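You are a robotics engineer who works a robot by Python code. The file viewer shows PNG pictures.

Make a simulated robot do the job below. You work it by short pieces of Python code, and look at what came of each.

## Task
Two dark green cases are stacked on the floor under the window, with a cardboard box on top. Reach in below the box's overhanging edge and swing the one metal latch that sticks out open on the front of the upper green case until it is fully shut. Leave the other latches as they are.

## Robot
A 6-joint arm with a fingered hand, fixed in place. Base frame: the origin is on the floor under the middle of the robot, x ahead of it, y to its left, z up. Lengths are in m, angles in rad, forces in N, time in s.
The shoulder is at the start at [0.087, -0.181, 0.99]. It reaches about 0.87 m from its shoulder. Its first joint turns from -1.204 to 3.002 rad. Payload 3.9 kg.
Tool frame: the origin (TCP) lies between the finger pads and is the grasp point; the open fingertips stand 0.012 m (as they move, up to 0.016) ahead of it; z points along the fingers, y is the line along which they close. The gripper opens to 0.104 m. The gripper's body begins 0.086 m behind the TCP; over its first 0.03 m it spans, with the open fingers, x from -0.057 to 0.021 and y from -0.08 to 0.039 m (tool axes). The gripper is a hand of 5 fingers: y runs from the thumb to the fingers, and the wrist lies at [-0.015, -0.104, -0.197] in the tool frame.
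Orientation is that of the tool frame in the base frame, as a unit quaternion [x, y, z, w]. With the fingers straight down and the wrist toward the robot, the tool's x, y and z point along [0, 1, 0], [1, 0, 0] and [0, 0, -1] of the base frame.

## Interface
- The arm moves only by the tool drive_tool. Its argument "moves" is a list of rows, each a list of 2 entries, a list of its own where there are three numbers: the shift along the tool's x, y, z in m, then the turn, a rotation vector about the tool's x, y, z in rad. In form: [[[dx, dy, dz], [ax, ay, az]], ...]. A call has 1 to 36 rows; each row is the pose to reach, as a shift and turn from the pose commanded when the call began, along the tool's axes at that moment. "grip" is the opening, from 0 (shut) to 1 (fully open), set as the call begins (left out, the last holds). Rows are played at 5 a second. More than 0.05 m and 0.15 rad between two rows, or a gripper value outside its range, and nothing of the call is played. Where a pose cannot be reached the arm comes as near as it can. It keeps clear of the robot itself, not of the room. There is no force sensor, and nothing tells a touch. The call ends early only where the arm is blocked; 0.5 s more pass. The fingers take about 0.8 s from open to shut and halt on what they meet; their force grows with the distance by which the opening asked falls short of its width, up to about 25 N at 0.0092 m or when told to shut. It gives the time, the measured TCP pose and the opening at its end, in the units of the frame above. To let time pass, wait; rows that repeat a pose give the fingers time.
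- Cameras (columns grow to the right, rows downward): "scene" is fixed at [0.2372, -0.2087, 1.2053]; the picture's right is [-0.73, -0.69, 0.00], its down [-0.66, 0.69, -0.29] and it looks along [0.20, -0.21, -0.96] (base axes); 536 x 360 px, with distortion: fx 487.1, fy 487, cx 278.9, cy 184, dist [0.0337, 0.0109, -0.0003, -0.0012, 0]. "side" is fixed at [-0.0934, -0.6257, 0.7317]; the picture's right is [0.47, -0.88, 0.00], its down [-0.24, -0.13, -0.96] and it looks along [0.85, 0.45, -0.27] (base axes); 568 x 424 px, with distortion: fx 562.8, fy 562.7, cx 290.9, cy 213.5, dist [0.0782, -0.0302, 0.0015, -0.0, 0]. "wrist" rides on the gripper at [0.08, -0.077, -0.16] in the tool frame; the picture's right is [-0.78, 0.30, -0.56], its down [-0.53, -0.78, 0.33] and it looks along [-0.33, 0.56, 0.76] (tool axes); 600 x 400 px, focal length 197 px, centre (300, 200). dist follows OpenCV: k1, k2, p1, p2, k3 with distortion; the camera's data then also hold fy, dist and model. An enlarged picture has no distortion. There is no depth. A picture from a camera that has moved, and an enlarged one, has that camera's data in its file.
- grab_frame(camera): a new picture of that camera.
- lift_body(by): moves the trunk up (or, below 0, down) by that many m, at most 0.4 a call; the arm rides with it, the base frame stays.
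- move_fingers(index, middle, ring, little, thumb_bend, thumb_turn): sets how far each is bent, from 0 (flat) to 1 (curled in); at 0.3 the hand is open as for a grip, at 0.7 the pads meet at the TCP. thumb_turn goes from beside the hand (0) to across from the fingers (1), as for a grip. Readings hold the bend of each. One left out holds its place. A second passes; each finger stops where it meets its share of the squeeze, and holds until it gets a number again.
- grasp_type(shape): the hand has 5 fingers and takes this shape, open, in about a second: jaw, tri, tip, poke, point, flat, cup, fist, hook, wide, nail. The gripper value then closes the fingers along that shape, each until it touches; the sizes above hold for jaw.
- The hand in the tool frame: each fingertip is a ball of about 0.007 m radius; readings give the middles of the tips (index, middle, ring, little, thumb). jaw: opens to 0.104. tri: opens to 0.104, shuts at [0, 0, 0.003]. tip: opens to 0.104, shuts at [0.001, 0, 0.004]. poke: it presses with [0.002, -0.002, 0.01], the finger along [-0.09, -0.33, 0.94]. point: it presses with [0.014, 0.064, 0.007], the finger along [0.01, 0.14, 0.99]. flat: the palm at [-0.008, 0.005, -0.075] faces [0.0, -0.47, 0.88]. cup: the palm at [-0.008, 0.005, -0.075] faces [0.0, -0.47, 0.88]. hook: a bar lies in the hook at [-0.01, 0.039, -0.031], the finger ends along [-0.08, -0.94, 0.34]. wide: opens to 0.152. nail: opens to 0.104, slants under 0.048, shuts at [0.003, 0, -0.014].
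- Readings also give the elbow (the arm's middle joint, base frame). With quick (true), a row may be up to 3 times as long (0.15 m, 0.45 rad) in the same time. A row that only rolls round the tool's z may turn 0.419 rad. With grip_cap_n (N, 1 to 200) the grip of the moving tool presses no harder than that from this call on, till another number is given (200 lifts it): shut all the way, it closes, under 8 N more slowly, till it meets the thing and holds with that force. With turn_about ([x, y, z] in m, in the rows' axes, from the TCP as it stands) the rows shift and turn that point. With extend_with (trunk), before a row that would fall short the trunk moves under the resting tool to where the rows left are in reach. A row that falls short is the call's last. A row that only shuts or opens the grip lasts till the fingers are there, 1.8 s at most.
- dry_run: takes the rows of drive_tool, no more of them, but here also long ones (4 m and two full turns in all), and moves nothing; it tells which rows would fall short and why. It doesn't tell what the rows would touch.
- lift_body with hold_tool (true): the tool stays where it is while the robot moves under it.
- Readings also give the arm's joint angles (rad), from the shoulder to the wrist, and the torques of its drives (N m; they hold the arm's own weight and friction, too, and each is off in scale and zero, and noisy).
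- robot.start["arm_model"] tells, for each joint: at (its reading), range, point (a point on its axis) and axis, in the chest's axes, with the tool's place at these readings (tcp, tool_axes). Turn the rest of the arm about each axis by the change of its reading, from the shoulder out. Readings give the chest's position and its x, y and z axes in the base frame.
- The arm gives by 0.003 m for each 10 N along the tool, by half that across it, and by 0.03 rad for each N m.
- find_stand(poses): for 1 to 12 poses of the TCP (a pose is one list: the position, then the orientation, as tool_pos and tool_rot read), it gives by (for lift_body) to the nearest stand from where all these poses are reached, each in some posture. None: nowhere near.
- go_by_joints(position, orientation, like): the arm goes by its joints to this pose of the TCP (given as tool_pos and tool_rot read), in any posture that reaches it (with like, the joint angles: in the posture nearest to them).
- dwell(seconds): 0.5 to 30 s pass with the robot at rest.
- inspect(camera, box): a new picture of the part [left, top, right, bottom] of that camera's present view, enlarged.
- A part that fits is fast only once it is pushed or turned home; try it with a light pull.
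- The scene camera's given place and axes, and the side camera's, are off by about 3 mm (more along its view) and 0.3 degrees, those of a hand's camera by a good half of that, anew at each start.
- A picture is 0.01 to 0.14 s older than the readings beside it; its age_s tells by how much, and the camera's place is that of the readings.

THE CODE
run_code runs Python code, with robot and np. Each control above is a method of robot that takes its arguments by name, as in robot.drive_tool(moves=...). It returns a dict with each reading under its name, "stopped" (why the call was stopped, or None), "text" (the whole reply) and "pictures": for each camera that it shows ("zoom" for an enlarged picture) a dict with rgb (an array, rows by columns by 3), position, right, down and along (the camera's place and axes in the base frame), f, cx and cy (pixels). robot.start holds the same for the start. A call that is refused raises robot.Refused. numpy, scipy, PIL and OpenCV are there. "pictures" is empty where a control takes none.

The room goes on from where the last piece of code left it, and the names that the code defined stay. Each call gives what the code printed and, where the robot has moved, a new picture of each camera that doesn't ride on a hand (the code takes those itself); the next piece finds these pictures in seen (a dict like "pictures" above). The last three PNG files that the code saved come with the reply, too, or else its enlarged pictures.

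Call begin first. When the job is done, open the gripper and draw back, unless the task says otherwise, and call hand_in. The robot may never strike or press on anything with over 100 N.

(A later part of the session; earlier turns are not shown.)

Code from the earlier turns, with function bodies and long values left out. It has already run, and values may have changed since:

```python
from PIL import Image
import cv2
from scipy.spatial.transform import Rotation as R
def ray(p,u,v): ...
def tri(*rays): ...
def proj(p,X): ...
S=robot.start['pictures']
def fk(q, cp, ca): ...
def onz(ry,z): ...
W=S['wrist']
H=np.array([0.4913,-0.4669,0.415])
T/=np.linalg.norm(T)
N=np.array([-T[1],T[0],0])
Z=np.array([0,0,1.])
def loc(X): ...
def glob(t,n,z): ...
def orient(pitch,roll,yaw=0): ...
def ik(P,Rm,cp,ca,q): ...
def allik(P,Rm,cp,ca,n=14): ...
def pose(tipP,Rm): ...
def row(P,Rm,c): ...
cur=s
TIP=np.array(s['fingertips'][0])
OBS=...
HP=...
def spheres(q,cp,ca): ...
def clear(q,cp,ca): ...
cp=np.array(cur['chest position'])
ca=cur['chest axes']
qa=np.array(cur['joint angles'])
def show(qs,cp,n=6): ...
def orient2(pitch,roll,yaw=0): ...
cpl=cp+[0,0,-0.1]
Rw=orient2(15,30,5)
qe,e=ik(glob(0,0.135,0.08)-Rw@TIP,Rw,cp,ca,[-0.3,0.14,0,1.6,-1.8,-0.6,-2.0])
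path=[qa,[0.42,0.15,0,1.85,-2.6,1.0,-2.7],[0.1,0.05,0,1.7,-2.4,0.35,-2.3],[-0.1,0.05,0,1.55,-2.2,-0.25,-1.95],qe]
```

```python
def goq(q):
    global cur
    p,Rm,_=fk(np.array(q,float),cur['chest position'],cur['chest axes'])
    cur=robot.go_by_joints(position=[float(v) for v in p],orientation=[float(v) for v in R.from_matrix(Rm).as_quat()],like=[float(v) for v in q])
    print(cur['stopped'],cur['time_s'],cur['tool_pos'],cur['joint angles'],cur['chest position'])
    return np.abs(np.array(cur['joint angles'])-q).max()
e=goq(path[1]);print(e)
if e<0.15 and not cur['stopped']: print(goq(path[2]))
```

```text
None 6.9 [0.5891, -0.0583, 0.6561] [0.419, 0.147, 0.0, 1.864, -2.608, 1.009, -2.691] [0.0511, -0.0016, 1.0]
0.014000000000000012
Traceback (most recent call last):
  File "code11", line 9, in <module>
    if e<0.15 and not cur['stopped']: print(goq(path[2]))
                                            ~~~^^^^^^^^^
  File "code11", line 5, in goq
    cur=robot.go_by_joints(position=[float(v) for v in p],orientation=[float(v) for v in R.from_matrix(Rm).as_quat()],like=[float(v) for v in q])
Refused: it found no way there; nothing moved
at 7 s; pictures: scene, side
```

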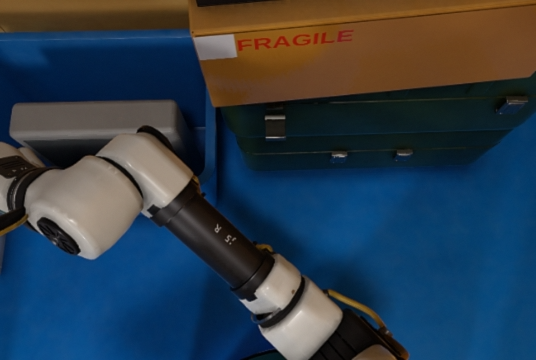

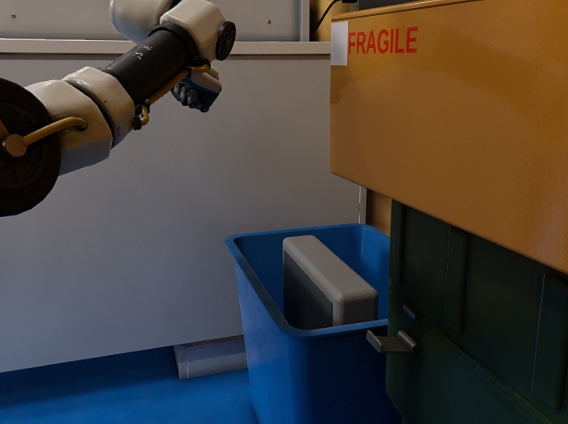

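```python
zc=robot.inspect(camera='scene',box=[232,92,322,152])['pictures']['zoom']
zs=robot.inspect(camera='side',box=[345,292,440,363])['pictures']['zoom']
zk=robot.inspect(camera='scene',box=[446,75,536,135])['pictures']['zoom']
for n_,p_ in (('a',zc),('b',zs),('c',zk)): Image.fromarray(p_['rgb']).resize((p_['rgb'].shape[1]*2,p_['rgb'].shape[0]*2),Image.LANCZOS).save(n_+'.png')
cp=np.array(cur['chest position']);ca=cur['chest axes']
def poseq(q):
    p,Rm,_=fk(np.array(q,float),cur['chest position'],cur['chest axes']);return [float(v) for v in list(p)+list(R.from_matrix(Rm).as_quat())]
for q in ([0.1,0.05,0,1.7,-2.4,0.35,-2.3],[0.15,0.15,0,1.7,-2.4,0.35,-2.3],[-0.05,0.15,0,1.55,-2.25,-0.25,-1.95],qe):
    print(q,robot.find_stand(poses=[poseq(q)])['by'])
show([cur['joint angles'],[0.15,0.15,0,1.7,-2.45,0.45,-2.35],[-0.1,0.15,0,1.57,-2.25,-0.25,-1.95],qe],cp,4)
```

```text
[0.1, 0.05, 0, 1.7, -2.4, 0.35, -2.3] -0.1
[0.15, 0.15, 0, 1.7, -2.4, 0.35, -2.3] 0.0
[-0.05, 0.15, 0, 1.55, -2.25, -0.25, -1.95] 0.0
[-0.2547  0.1333  0.      1.5151 -2.0345 -0.6579 -1.7685] 0.0
[ 0.42  0.15  0.    1.86 -2.61  1.01 -2.69] tcp [ 0.586 -0.056  0.658] [0.36 0.22 0.24] box 0.122
[ 0.33  0.15  0.    1.81 -2.56  0.82 -2.58] tcp [ 0.581 -0.059  0.632] [0.35 0.23 0.22] box 0.123
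[ 0.24  0.15  0.    1.75 -2.5   0.64 -2.46] tcp [ 0.572 -0.068  0.605] [0.34 0.23 0.19] box 0.128
[ 0.15  0.15  0.    1.7  -2.45  0.45 -2.35] tcp [ 0.558 -0.086  0.578] [0.32 0.22 0.16] box 0.137

[ 0.15  0.15  0.    1.7  -2.45  0.45 -2.35] tcp [ 0.558 -0.086  0.578] [0.32 0.22 0.16] box 0.137
[ 0.07  0.15  0.    1.66 -2.38  0.22 -2.22] tcp [ 0.546 -0.114  0.568] [0.29 0.21 0.15] grey 0.12
[-0.02  0.15  0.    1.61 -2.32 -0.02 -2.08] tcp [ 0.525 -0.153  0.558] [0.25 0.2  0.14] grey 0.099
[-0.1   0.15  0.    1.57 -2.25 -0.25 -1.95] tcp [ 0.492 -0.198  0.547] [0.19 0.19 0.13] grey 0.082

[-0.1   0.15  0.    1.57 -2.25 -0.25 -1.95] tcp [ 0.492 -0.198  0.547] [0.19 0.19 0.13] grey 0.082
[-0.15  0.14  0.    1.55 -2.18 -0.39 -1.89] tcp [ 0.467 -0.228  0.543] [0.15 0.19 0.13] grey 0.088
[-0.2   0.14  0.    1.53 -2.11 -0.52 -1.83] tcp [ 0.437 -0.26   0.538] [0.11 0.18 0.12] box 0.096
[-0.25  0.13  0.    1.52 -2.03 -0.66 -1.77] tcp [ 0.401 -0.293  0.532] [0.06 0.19 0.12] latch 0.1
at 7 s; pictures: scene, side, a.png, b.png, c.png
```

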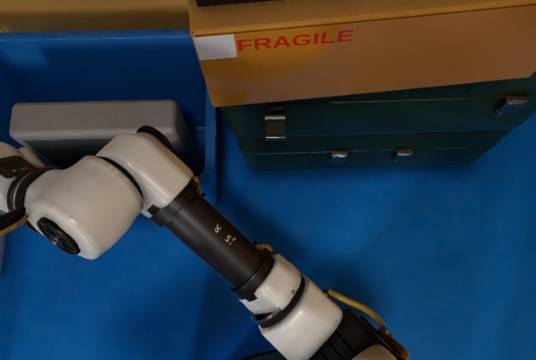

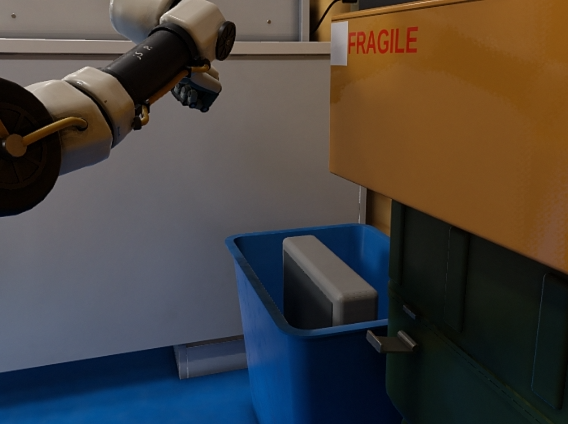

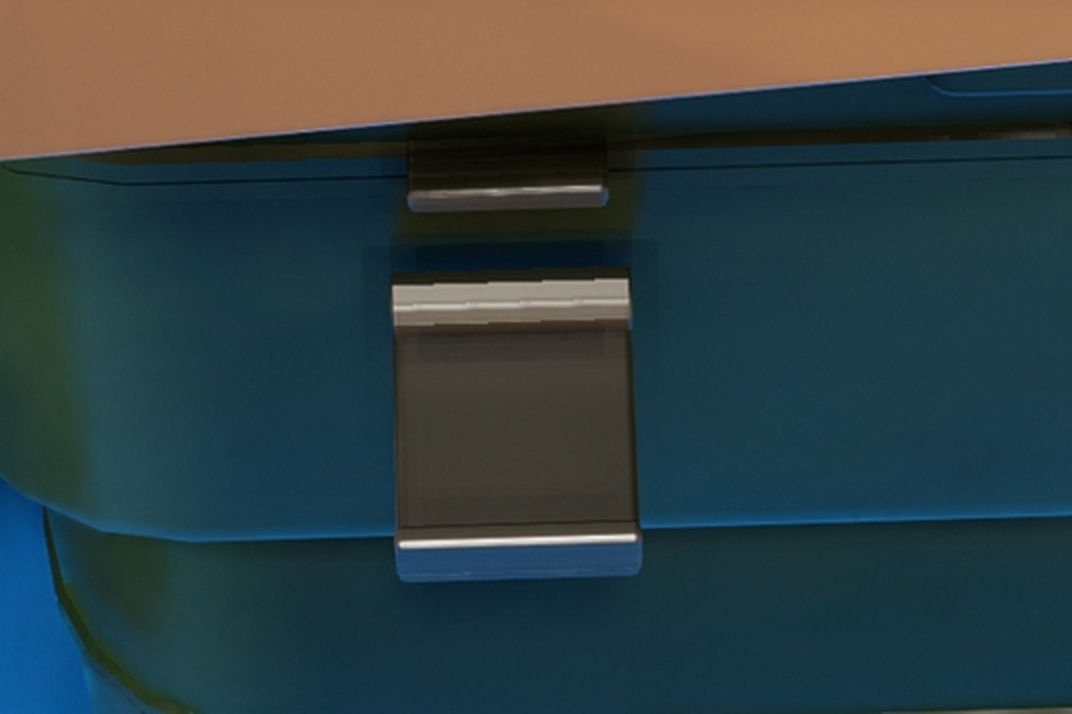

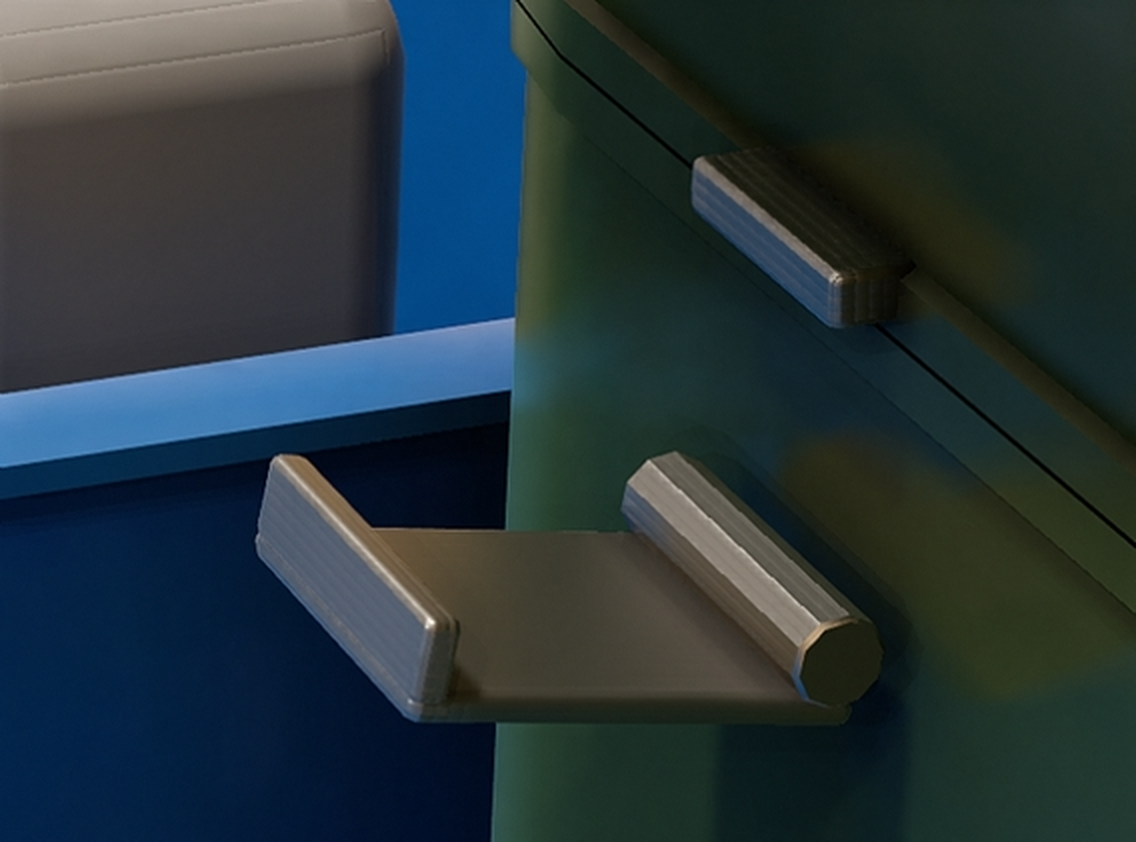

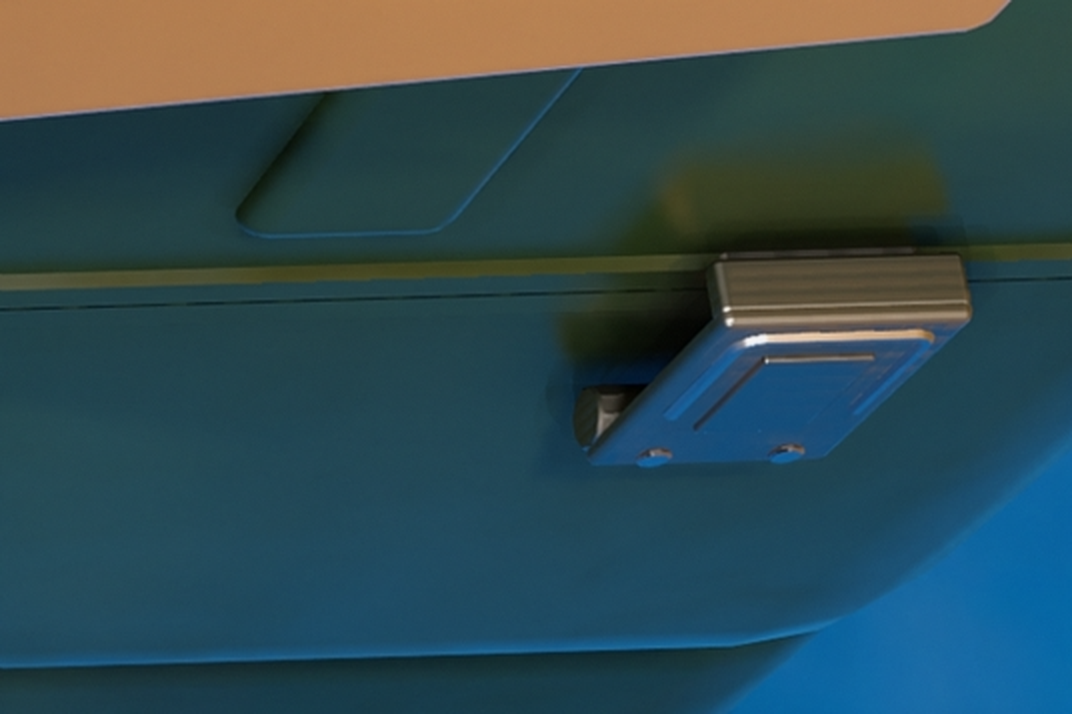

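```python
zs0,zc0,zk0=zs,zc,zk
def t2(a,b_): 
    X,e=tri(ray(zs0,a[0]/2,a[1]/2),ray(zc0,b_[0]/2,b_[1]/2));return loc(X).round(4),round(e[0],4)
print('hinge near',t2((840,661),(631,302)))
print('lip top outer near',t2((432,622),(638,539)))
print('lip top outer far',t2((275,458),(399,546)))
print('plate outer bottom near',t2((412,718),(638,572)))
print('plate outer bottom far',t2((257,548),(400,581)))
print('catch top front near',t2((836,277),(605,189)))
print('catch top front far',t2((695,161),(410,195)))
for q in ([0.15,0.15,0,1.7,-2.45,0.45,-2.35],[-0.1,0.15,0,1.57,-2.25,-0.25,-1.95]):
    e=goq(q);print(e)
    if e>0.2 or cur['stopped']: break
```

```text
hinge near (array([-0.0176, -0.0002, -0.0007]), 0.0003)
lip top outer near (array([-0.0172,  0.0423,  0.01  ]), 0.0006)
lip top outer far (array([0.0174, 0.0425, 0.0098]), 0.0006)
plate outer bottom near (array([-0.0173,  0.0437,  0.0004]), 0.0007)
plate outer bottom far (array([0.0175, 0.044 , 0.0002]), 0.0006)
catch top front near (array([-0.0134, -0.    ,  0.0374]), 0.0007)
catch top front far (array([0.0144, 0.0001, 0.037 ]), 0.0007)
None 8.5 [0.5572, -0.085, 0.5769] [0.143, 0.145, 0.0, 1.714, -2.464, 0.452, -2.337] [0.0506, -0.0017, 1.0001]
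0.014000000000000012
None 10.3 [0.4931, -0.198, 0.5474] [-0.108, 0.148, 0.0, 1.583, -2.248, -0.246, -1.958] [0.0504, -0.0025, 1.0]
0.0129999999999999
at 10 s; pictures: scene, side
```

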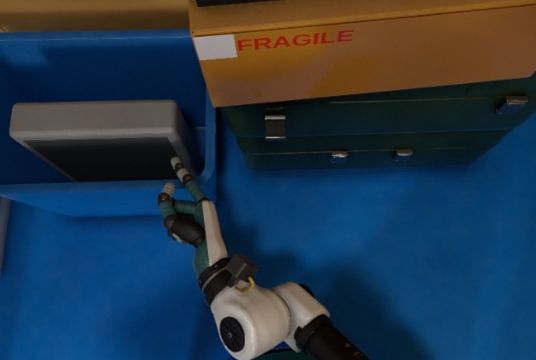

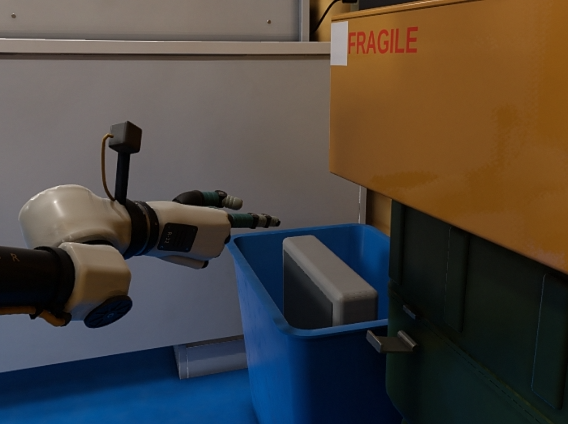

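```python
print(goq(qe))
def tipnow(c=None):
    c=c or cur
    return np.array(c['tool_pos'])+R.from_quat(c['tool_rot']).apply(c['fingertips'][0])
print(loc(tipnow()),cur['fingertips'],cur['bend'])
print(robot.dry_run(moves=[row(glob(0,0.10,0.03)-Rw@TIP,Rw,cur),row(glob(0,0.075,-0.02)-Rw@TIP,Rw,cur),row(glob(0,0.034,-0.02)-Rw@TIP,Rw,cur),row(glob(0,0.01,0.035)-Rw@TIP,Rw,cur)])['text'])
a=robot.grab_frame(camera='wrist');Image.fromarray(a['pictures']['wrist']['rgb']).save('c.png')
```

```text
None 11.7 [0.4011, -0.2934, 0.533] [-0.265, 0.134, 0.0, 1.529, -2.033, -0.653, -1.772] [0.05, -0.0025, 1.0]
0.013918754182543402
[0.0019 0.1367 0.0799] [[0.009, 0.0833, -0.0119], [-0.0104, -0.0066, -0.0587], [-0.0244, -0.0093, -0.0634], [-0.0366, -0.0095, -0.0651], [0.0183, 0.0314, -0.0264]] [0.1, 1.0, 1.0, 0.99, 0.99, 0.87]
every row is in reach
fingertips at the last pose, as now bent (base frame): [[0.484, -0.459, 0.45], [0.434, -0.372, 0.473], [0.431, -0.361, 0.461], [0.43, -0.356, 0.45], [0.463, -0.419, 0.482]]
at 12 s; pictures: scene, side, c.png
```

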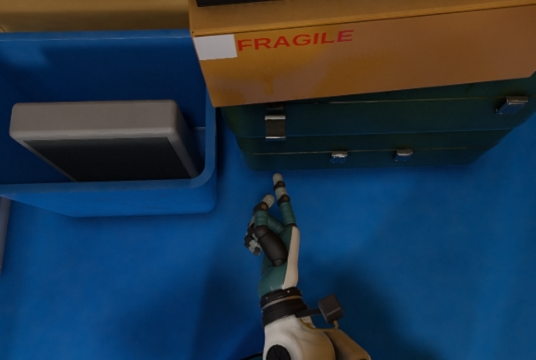

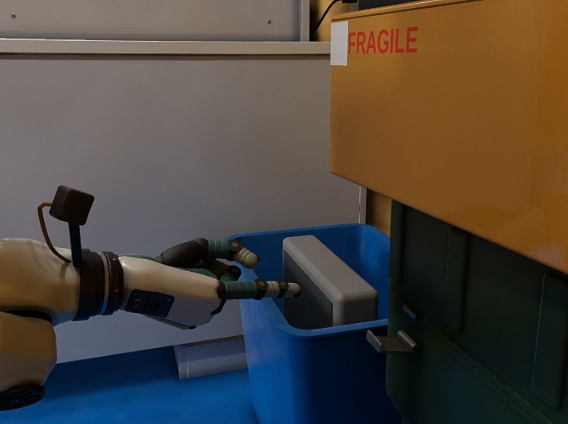

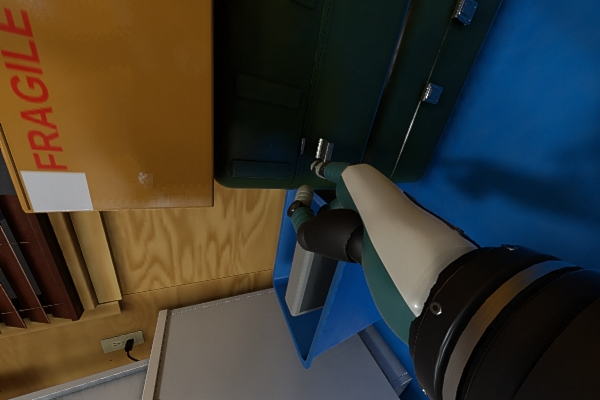

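```python
TIP=np.array(cur['fingertips'][0])
def mv(pts,step=0.012,Rm=None,**kw):
    """fingertip centre through local (t,n,z) points"""
    global cur
    Rm=Rw if Rm is None else Rm
    Rc=R.from_quat(cur['tool_rot']);P0=np.array(cur['tool_pos'])
    Ps=[P0]+[glob(*p)-Rm@TIP for p in pts];L=[]
    for A,B in zip(Ps[:-1],Ps[1:]):
        k=max(1,int(np.ceil(np.linalg.norm(B-A)/step)))
        L+=[A+(B-A)*(i+1)/k for i in range(k)]
    rv=(Rc.inv()*R.from_matrix(Rm)).as_rotvec()
    rows=[[[float(v) for v in Rc.inv().apply(P-P0)],[float(v) for v in rv*(i+1)/len(L)]] for i,P in enumerate(L)]
    cur=robot.drive_tool(moves=rows,**kw)
    rep()
def rep():
    print('stopped',cur['stopped'],'t',cur['time_s'],'tip',loc(tipnow()).round(4),'tipT',cur['fingertips'][0],'bend',cur['bend'][0],'q',cur['joint angles'],'tau',cur['joint torques'],'chest',cur['chest position'])
mv([(0,0.095,0.02)])
cur=robot.lift_body(by=-0.08,hold_tool=True);rep();print(cur['text'])
```

```text
stopped None t 13.5 tip [-0.001   0.094   0.0201] tipT [0.009, 0.0833, -0.0119] bend 0.1 q [-0.08, 0.19, 0.0, 1.196, -2.173, -0.705, -1.532] tau [-0.26, 3.84, 1.1, 5.26, 0.05, -0.84, -0.2] chest [0.0504, -0.0028, 1.0]
stopped None t 15.5 tip [0.0004 0.0951 0.0207] tipT [0.009, 0.0833, -0.0119] bend 0.1 q [-0.188, 0.229, 0.0, 1.688, -1.836, -0.651, -1.904] tau [-2.3, 2.81, 1.15, 5.62, -0.42, -0.75, -0.13] chest [0.0895, -0.0018, 0.9041]
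time_s: 15.5
tool_pos: [0.4297, -0.3237, 0.4733]
tool_rot: [0.615, -0.175, 0.74, -0.209]
width: 0.0408
shape: fingers
bend: [0.1, 1.0, 1.0, 0.99, 0.99, 0.87]
fingertips: [[0.009, 0.0833, -0.0119], [-0.0104, -0.0066, -0.0587], [-0.0244, -0.0093, -0.0634], [-0.0366, -0.0095, -0.0651], [0.0183, 0.0314, -0.0264]]
joint angles: [-0.188, 0.229, 0.0, 1.688, -1.836, -0.651, -1.904]
joint torques: [-2.3, 2.81, 1.15, 5.62, -0.42, -0.75, -0.13]
elbow: [-0.0446, -0.2576, 0.6116]
trunk travel left (down, up): [-0.036, 0.421]
chest position: [0.0895, -0.0018, 0.9041]
chest axes: [[0.8964, 0.0011, -0.4433], [0.0, 1.0, 0.0024], [0.4433, -0.0022, 0.8964]]
at 15 s; pictures: scene, side
```

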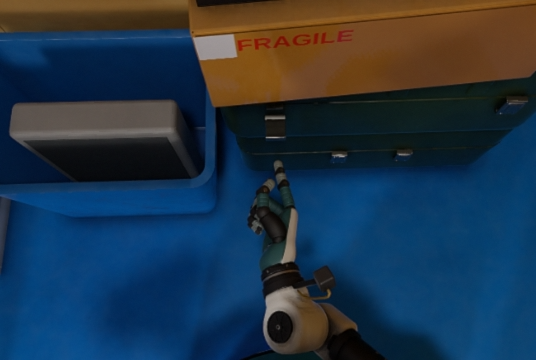

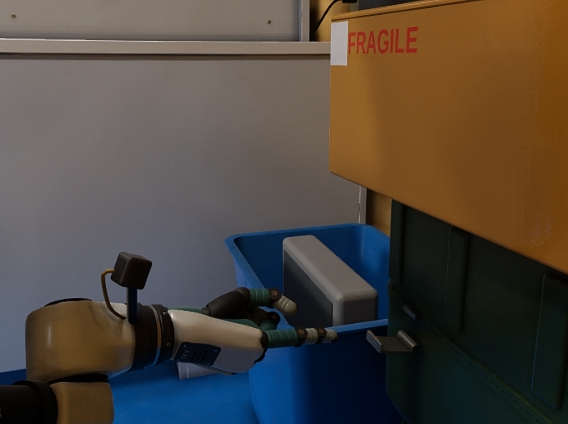

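```python
from PIL import ImageDraw
def look(names=('a','b'),mark=True,sb=(305,285,440,386),cb=(222,92,342,172)):
    global zs,zc
    zs=robot.inspect(camera='side',box=list(sb))['pictures']['zoom']
    zc=robot.inspect(camera='scene',box=list(cb))['pictures']['zoom']
    for n_,p_ in zip(names,(zs,zc)):
        im=Image.fromarray(p_['rgb']);im=im.resize((im.width*2,im.height*2),Image.LANCZOS)
        if mark:
            d=ImageDraw.Draw(im);X=tipnow();u,v=proj(p_,X)*2;rr=2*0.007*p_['f']/((X-p_['position'])@p_['along'])
            d.ellipse([u-rr,v-rr,u+rr,v+rr],outline=(255,0,0));print(n_,round(u,1),round(v,1),round(rr,1))
        im.save(n_+'.png')
mv([(0,0.08,-0.005),(0,0.068,-0.019)],step=0.008)
look()
```

```text
stopped None t 17.2 tip [-0.0016  0.068  -0.02  ] tipT [0.009, 0.0833, -0.0119] bend 0.1 q [-0.086, 0.264, 0.0, 1.501, -1.908, -0.649, -1.768] tau [-1.38, 4.45, 1.17, 5.31, -0.11, -0.77, -0.14] chest [0.0898, -0.002, 0.904]
a 409.4 668.2 51.9
b 490.1 587.6 35.4
at 17 s; pictures: scene, side, a.png, b.png
```

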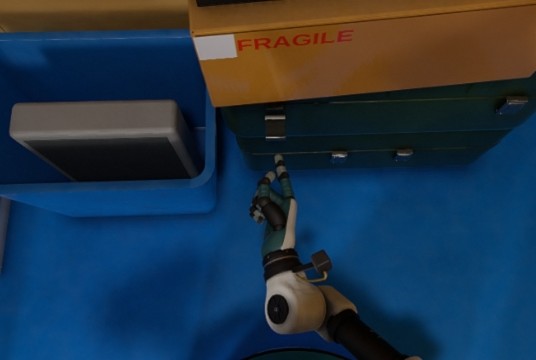

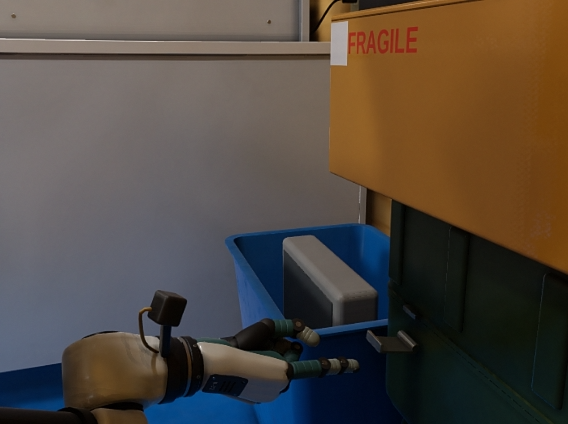

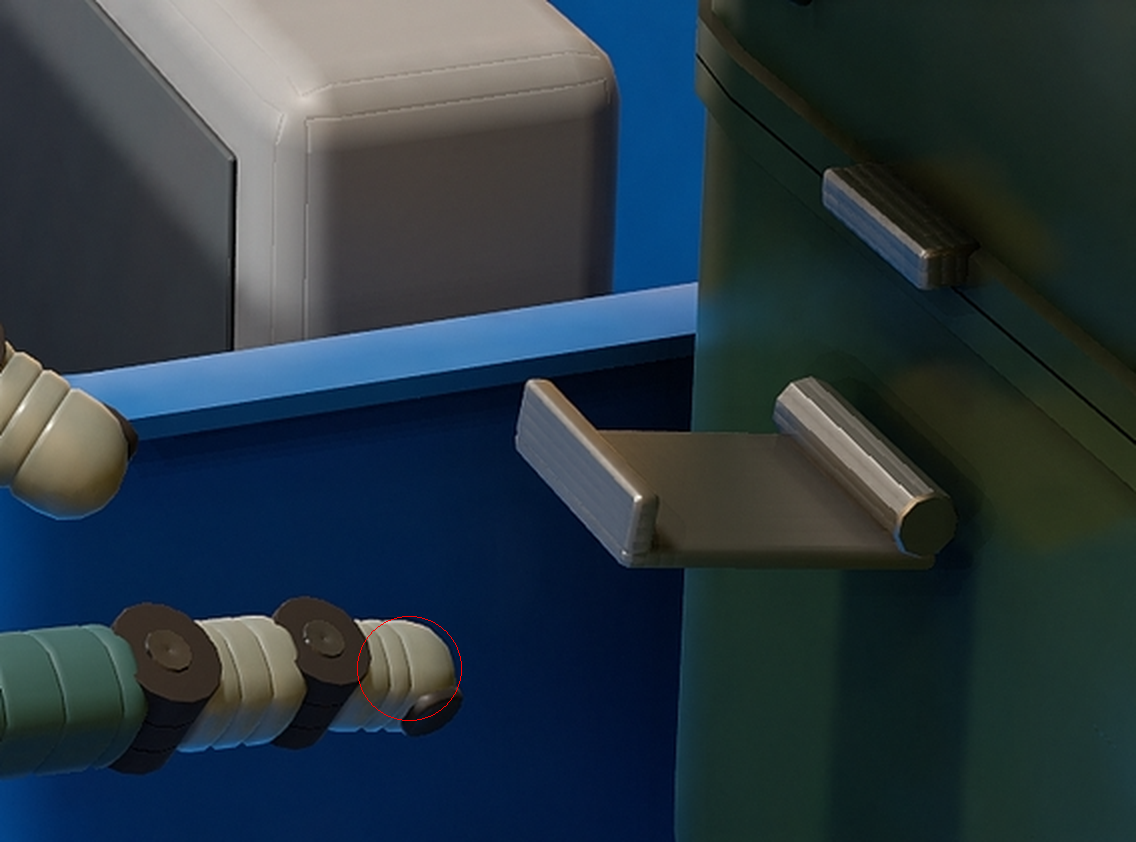

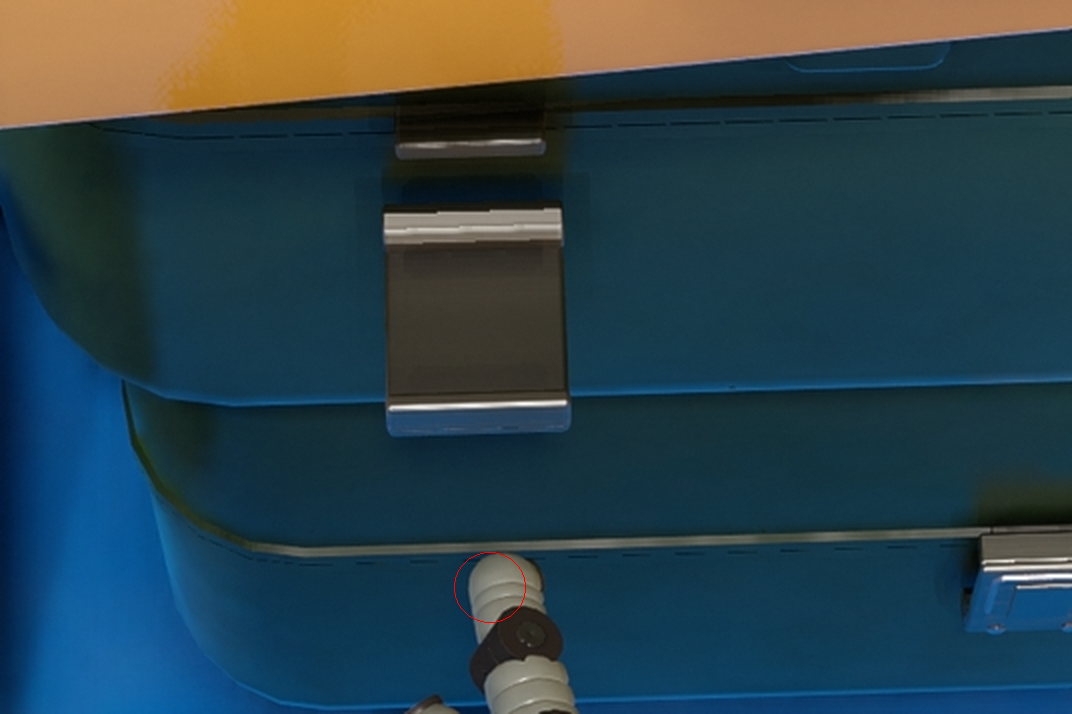

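```python
off=loc(tri(ray(zs,402/2,674/2),ray(zc,505/2,589/2))[0])-loc(tipnow());print('cam minus robot',off)
def arc(th,r_=0.034,d=0.014):
    a=np.radians(th);return (0.003, r_*np.cos(a)+d*np.sin(a)-off[1], r_*np.sin(a)-d*np.cos(a)-0.0007-off[2])
mv([(0.003,0.05,-0.019),(0.003,0.035,-0.019)],step=0.006)
look(names=('c','d'))
mv([arc(t_) for t_ in range(5,46,5)],step=0.004)
look()
```

```text
cam minus robot [-0.0028  0.0016  0.0013]
stopped None t 18.9 tip [ 0.0034  0.0361 -0.0189] tipT [0.009, 0.0833, -0.0119] bend 0.1 q [-0.016, 0.305, 0.0, 1.445, -1.873, -0.628, -1.759] tau [-0.74, 4.74, 1.17, 5.76, -0.09, -0.73, -0.22] chest [0.0899, -0.0021, 0.904]
c 609.7 607.6 50.8
d 461.1 436.2 35.0
stopped None t 21.3 tip [0.0005 0.0303 0.0104] tipT [0.009, 0.0862, -0.0131] bend 0.09 q [-0.052, 0.328, 0.0, 1.566, -1.731, -0.618, -1.906] tau [-0.93, 5.14, 1.22, 5.59, -0.36, -0.78, -0.16] chest [0.0898, -0.0021, 0.904]
a 666.8 418.6 51.5
b 474.1 351.2 36.1
at 21 s; pictures: scene, side, d.png, a.png, b.png
```

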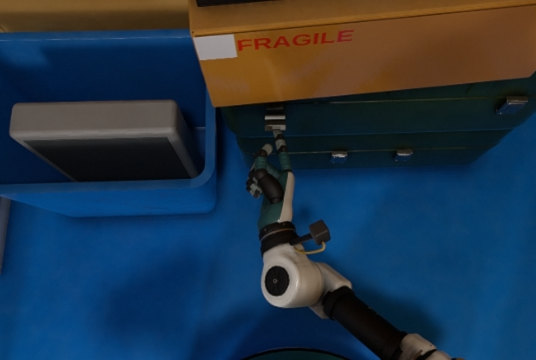

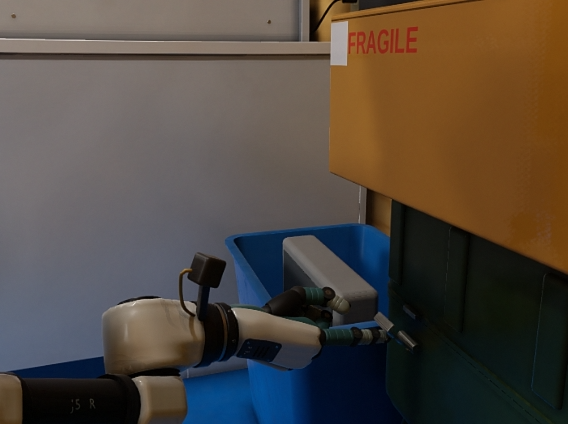

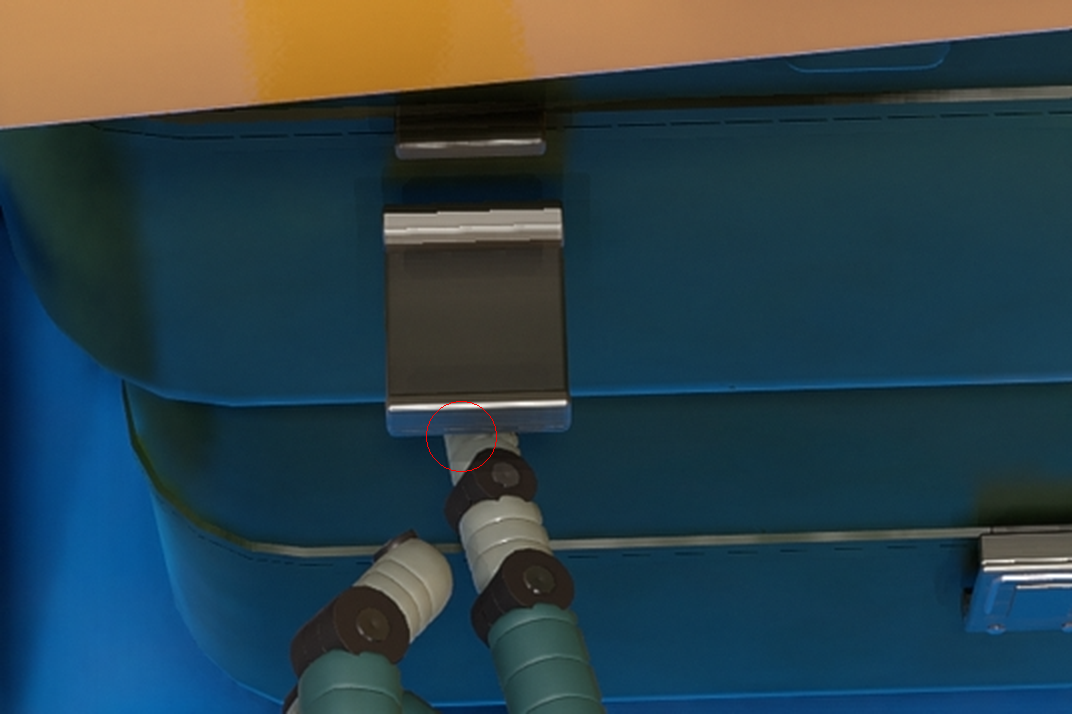

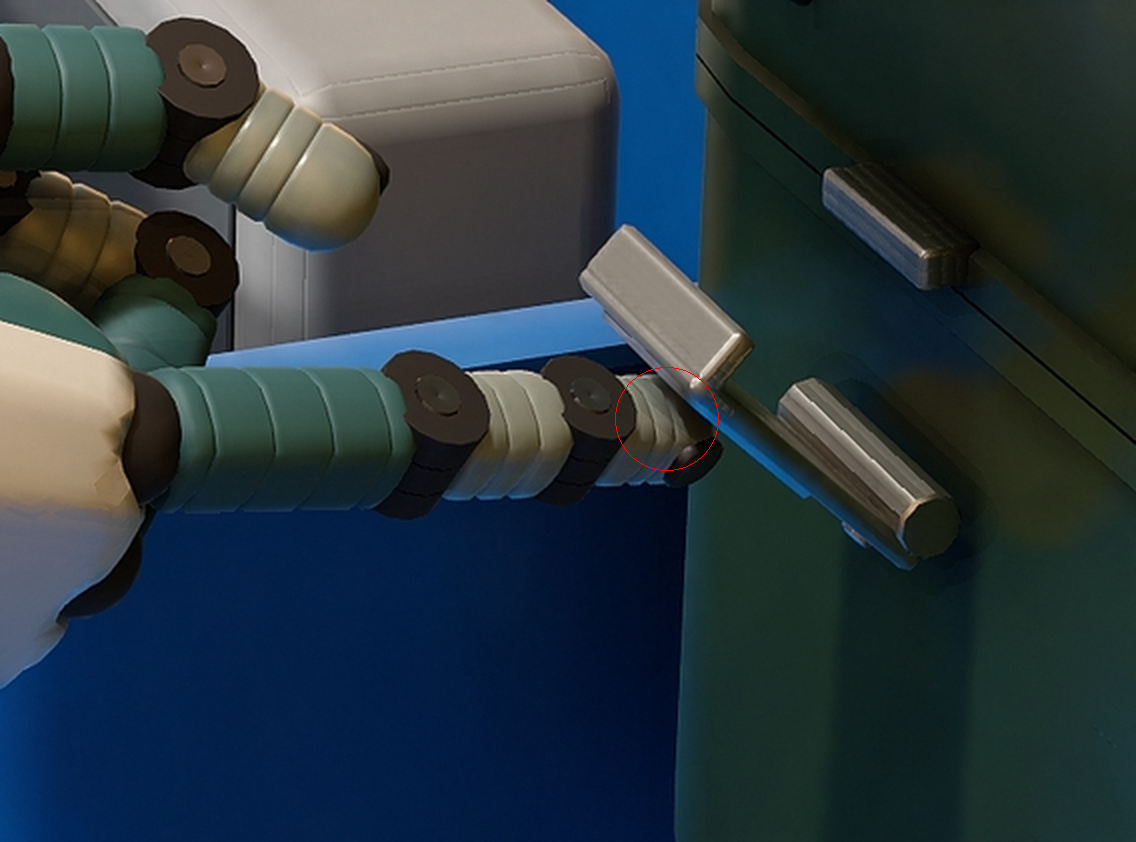

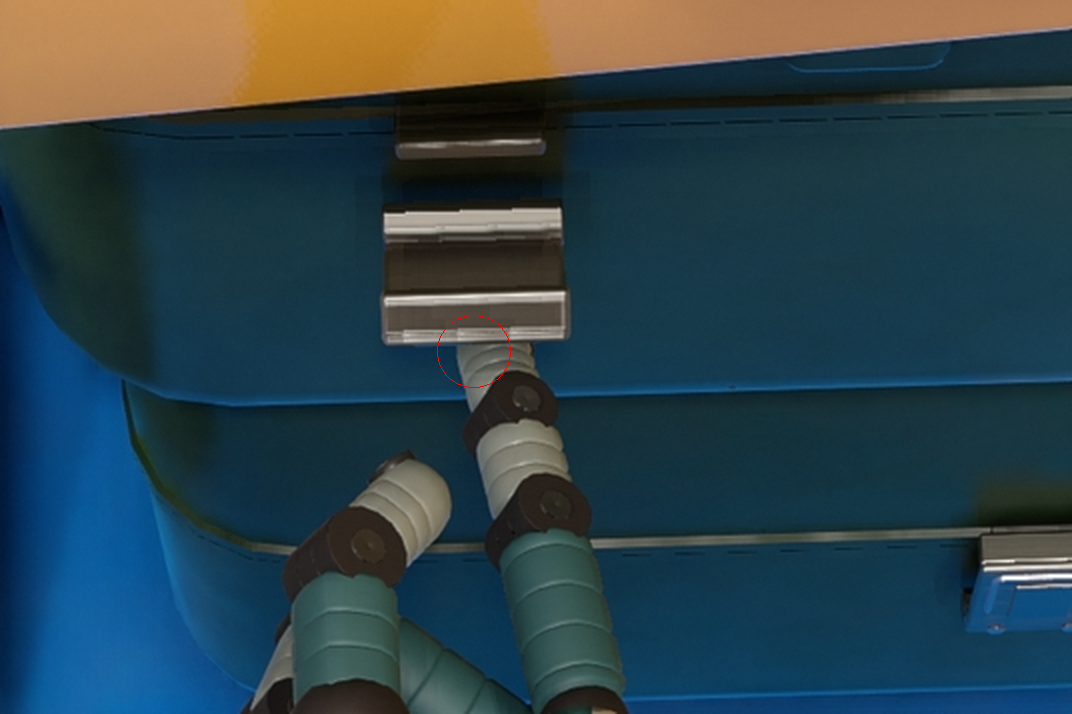

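```python
def onT(p,u,v,t_):
    o,d=ray(p,u/2,v/2);k=(t_-(o-H)@T)/(d@T);return loc(o+k*d)
def ang(u,v,ref=(0.0423+0.0002,0.010+0.0007)):
    X=onT(zs,u,v,-0.0174);return X,np.degrees(np.arctan2(X[2]+0.0007,X[1]+0.0002)-np.arctan2(ref[1],ref[0]))
print('lip top corner',ang(742,335))
mv([arc(t_) for t_ in range(50,81,5)],step=0.003)
look()
```

```text
lip top corner (array([-0.0174,  0.0292,  0.0314]), np.float64(33.36098805632573))
stopped None t 24.2 tip [0.0007 0.0167 0.0268] tipT [0.009, 0.0862, -0.0131] bend 0.1 q [-0.049, 0.36, 0.0, 1.607, -1.632, -0.607, -1.99] tau [-0.03, 5.7, 1.16, 5.68, -0.3, -0.52, -0.18] chest [0.0899, -0.0021, 0.904]
a 763.4 294.9 51.6
b 470.9 251.2 36.7
at 24 s; pictures: scene, side, a.png, b.png
```

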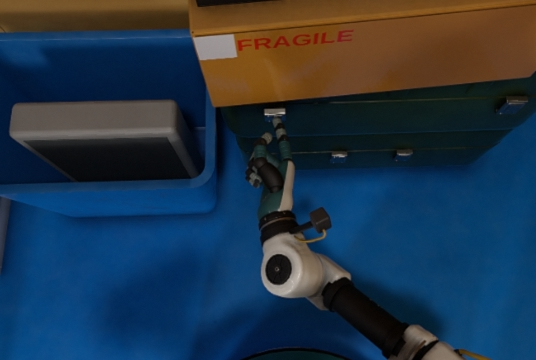

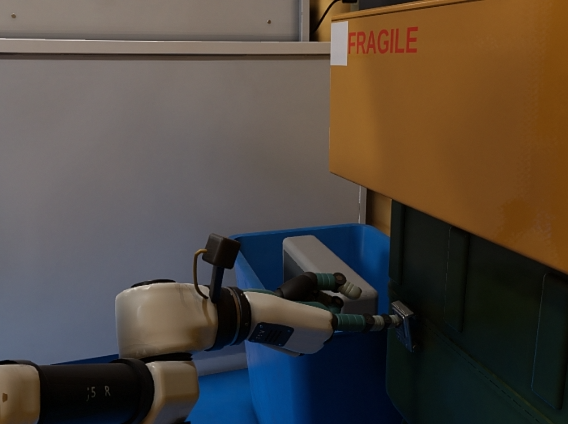

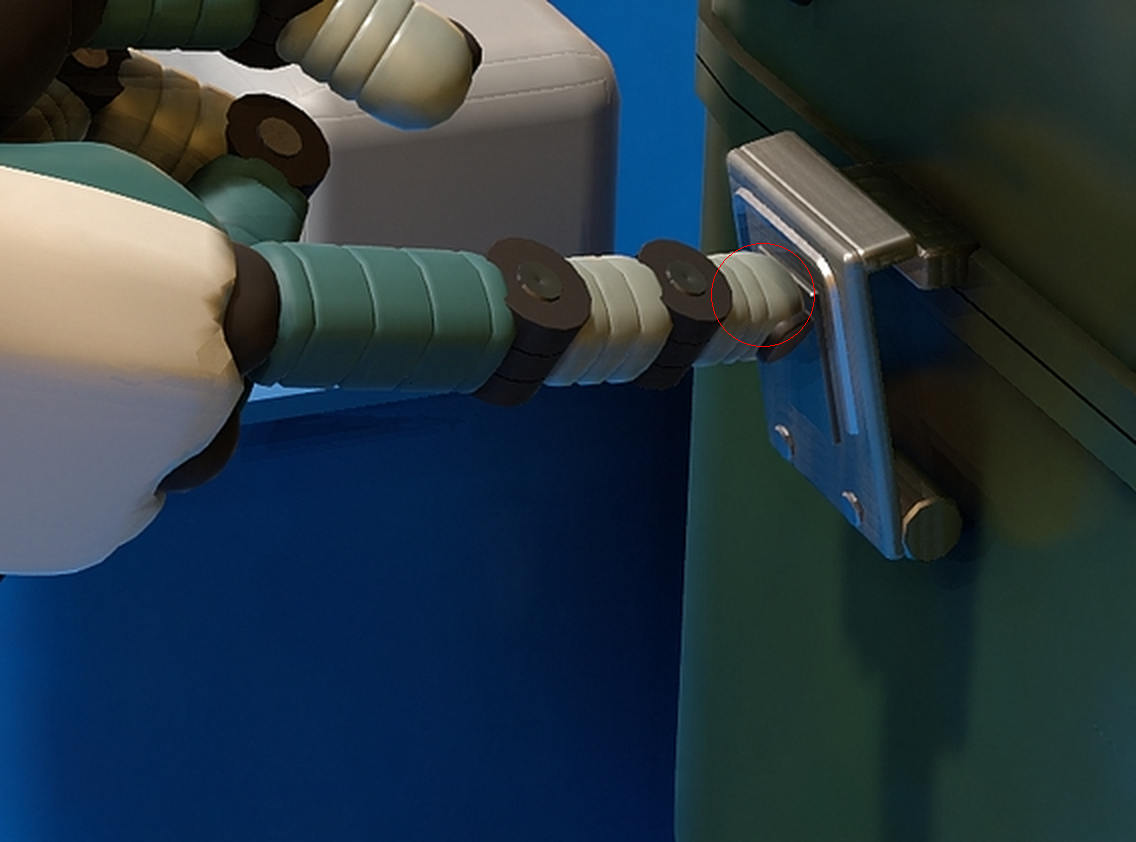

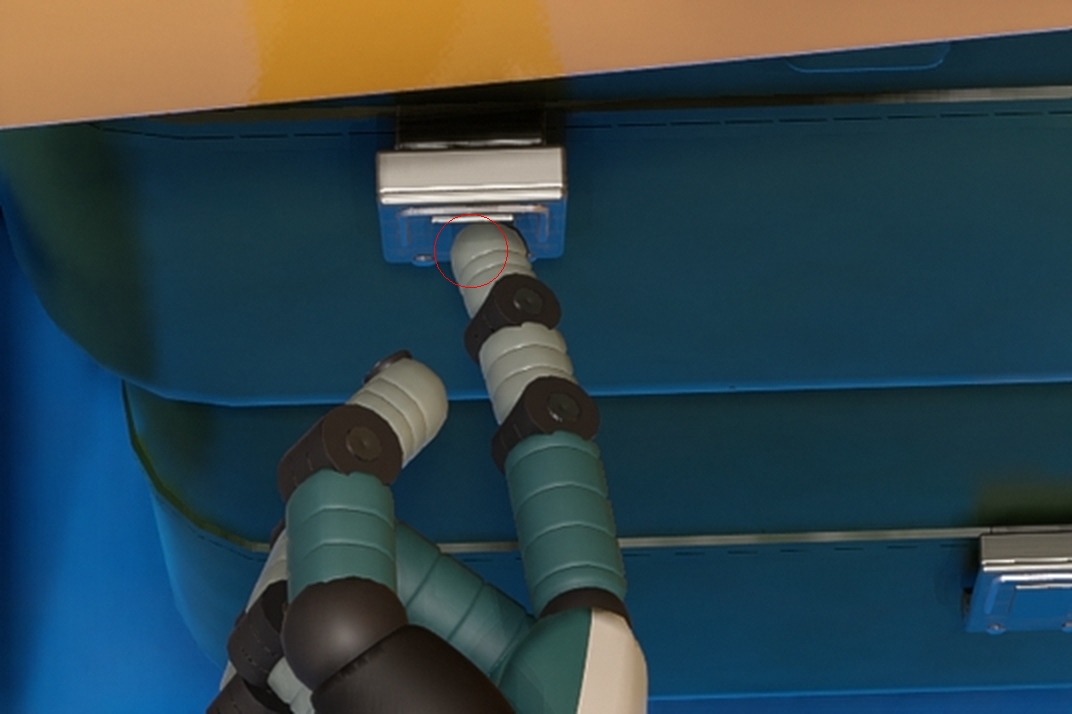

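```python
print('lip top corner',ang(910,239), 'outer corner',onT(zs,850,257,-0.0174))
mv([arc(85),arc(90),(0.003,0.0115,0.032)],step=0.002)
look()
```

```text
lip top corner (array([-0.0174,  0.0053,  0.0418]), np.float64(68.48510541657853)) outer corner [-0.0174  0.014   0.0405]
stopped None t 25.7 tip [0.0003 0.0121 0.0299] tipT [0.0092, 0.0857, -0.0132] bend 0.1 q [-0.038, 0.367, 0.0, 1.614, -1.593, -0.604, -2.025] tau [0.63, 5.67, 1.16, 5.89, -0.36, -0.65, -0.19] chest [0.0899, -0.002, 0.904]
a 796.3 270.7 51.5
b 472.0 222.3 36.7
at 26 s; pictures: scene, side, a.png, b.png
```

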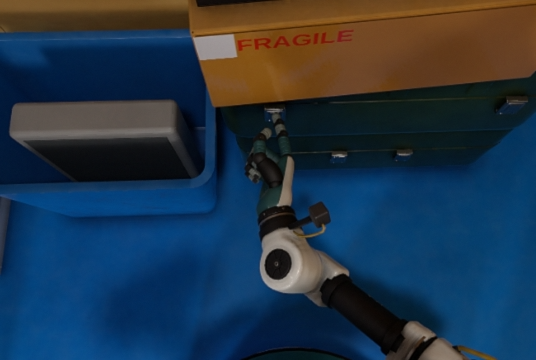

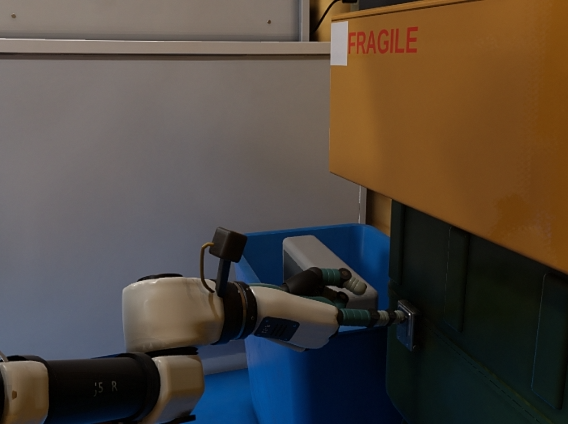

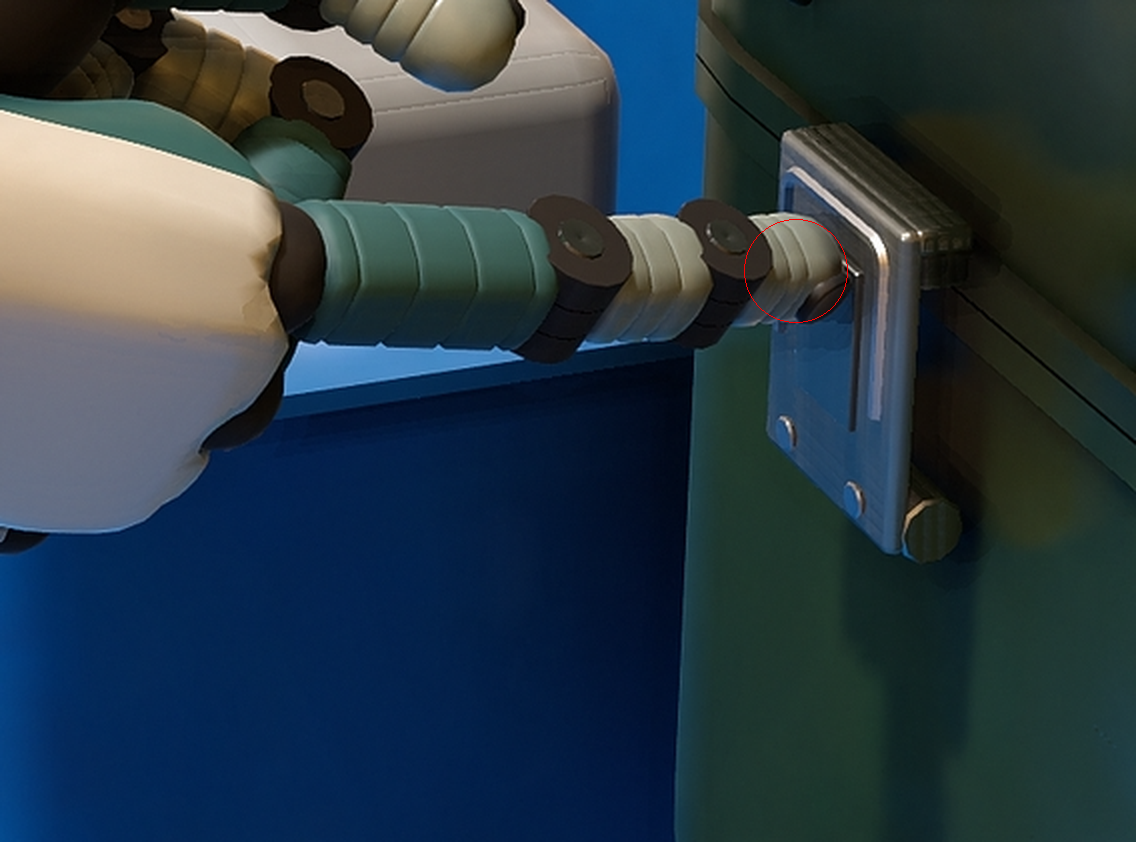

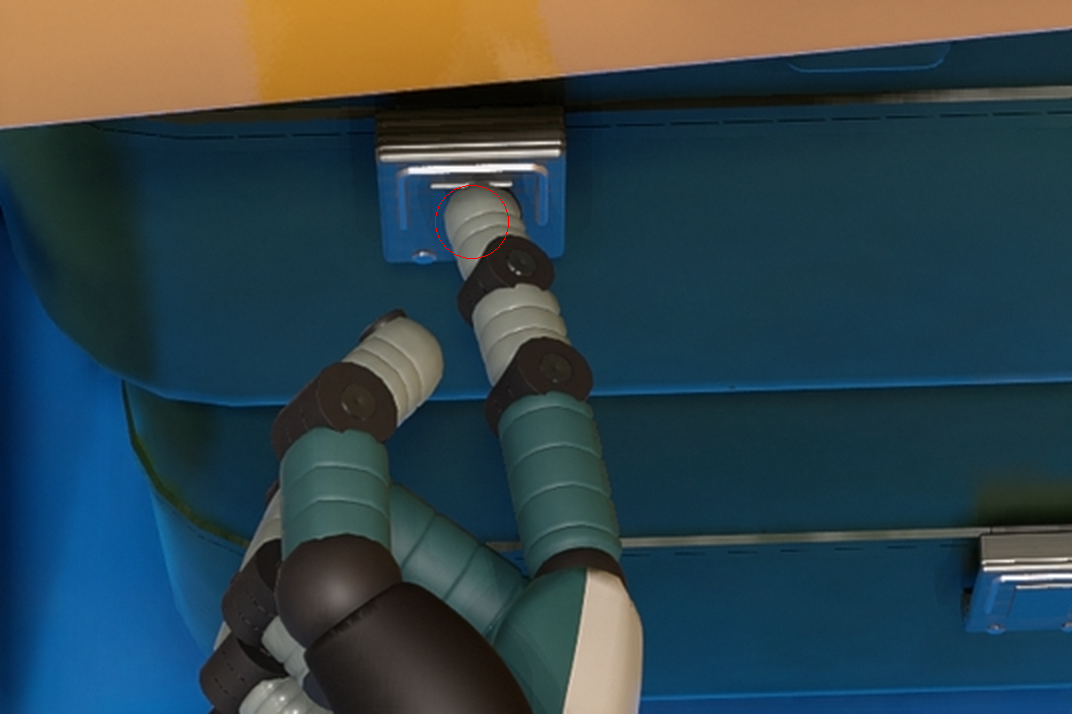

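```python
print('outer top',onT(zs,906,237,-0.0174),'outer bottom',onT(zs,892,553,-0.0174))
zs1,zc1=zs,zc
mv([(0.003,0.009,0.032)],step=0.001)
look()
def shift(A,B,box):
    l,t_,r_,b_=box
    a=cv2.cvtColor(A['rgb'],cv2.COLOR_RGB2GRAY).astype(np.float32)[t_:b_,l:r_];b=cv2.cvtColor(B['rgb'],cv2.COLOR_RGB2GRAY).astype(np.float32)[t_:b_,l:r_]
    return cv2.phaseCorrelate(a,b,cv2.createHanningWindow(a.shape[::-1],cv2.CV_32F))
print('latch top shift px',shift(zs1,zs,(428,95,492,150)),'hinge',shift(zs1,zs,(425,235,492,290)))
```

```text
outer top [-0.0174  0.0059  0.0422] outer bottom [-0.0174  0.005  -0.0044]
stopped None t 27.1 tip [-0.0001  0.0111  0.0305] tipT [0.009, 0.0865, -0.0133] bend 0.09 q [-0.035, 0.36, 0.0, 1.618, -1.573, -0.607, -2.053] tau [1.83, 6.97, 1.19, 4.84, 0.29, -1.0, -0.18] chest [0.0893, -0.0014, 0.9041]
a 804.4 267.4 51.6
b 474.3 216.4 36.7
latch top shift px ((0.020740846381102074, -0.21829388812001937), 0.974864640335242) hinge ((-0.01873487613330127, -0.08084232749521902), 0.9888989165977196)
at 27 s; pictures: scene, side, a.png, b.png
```

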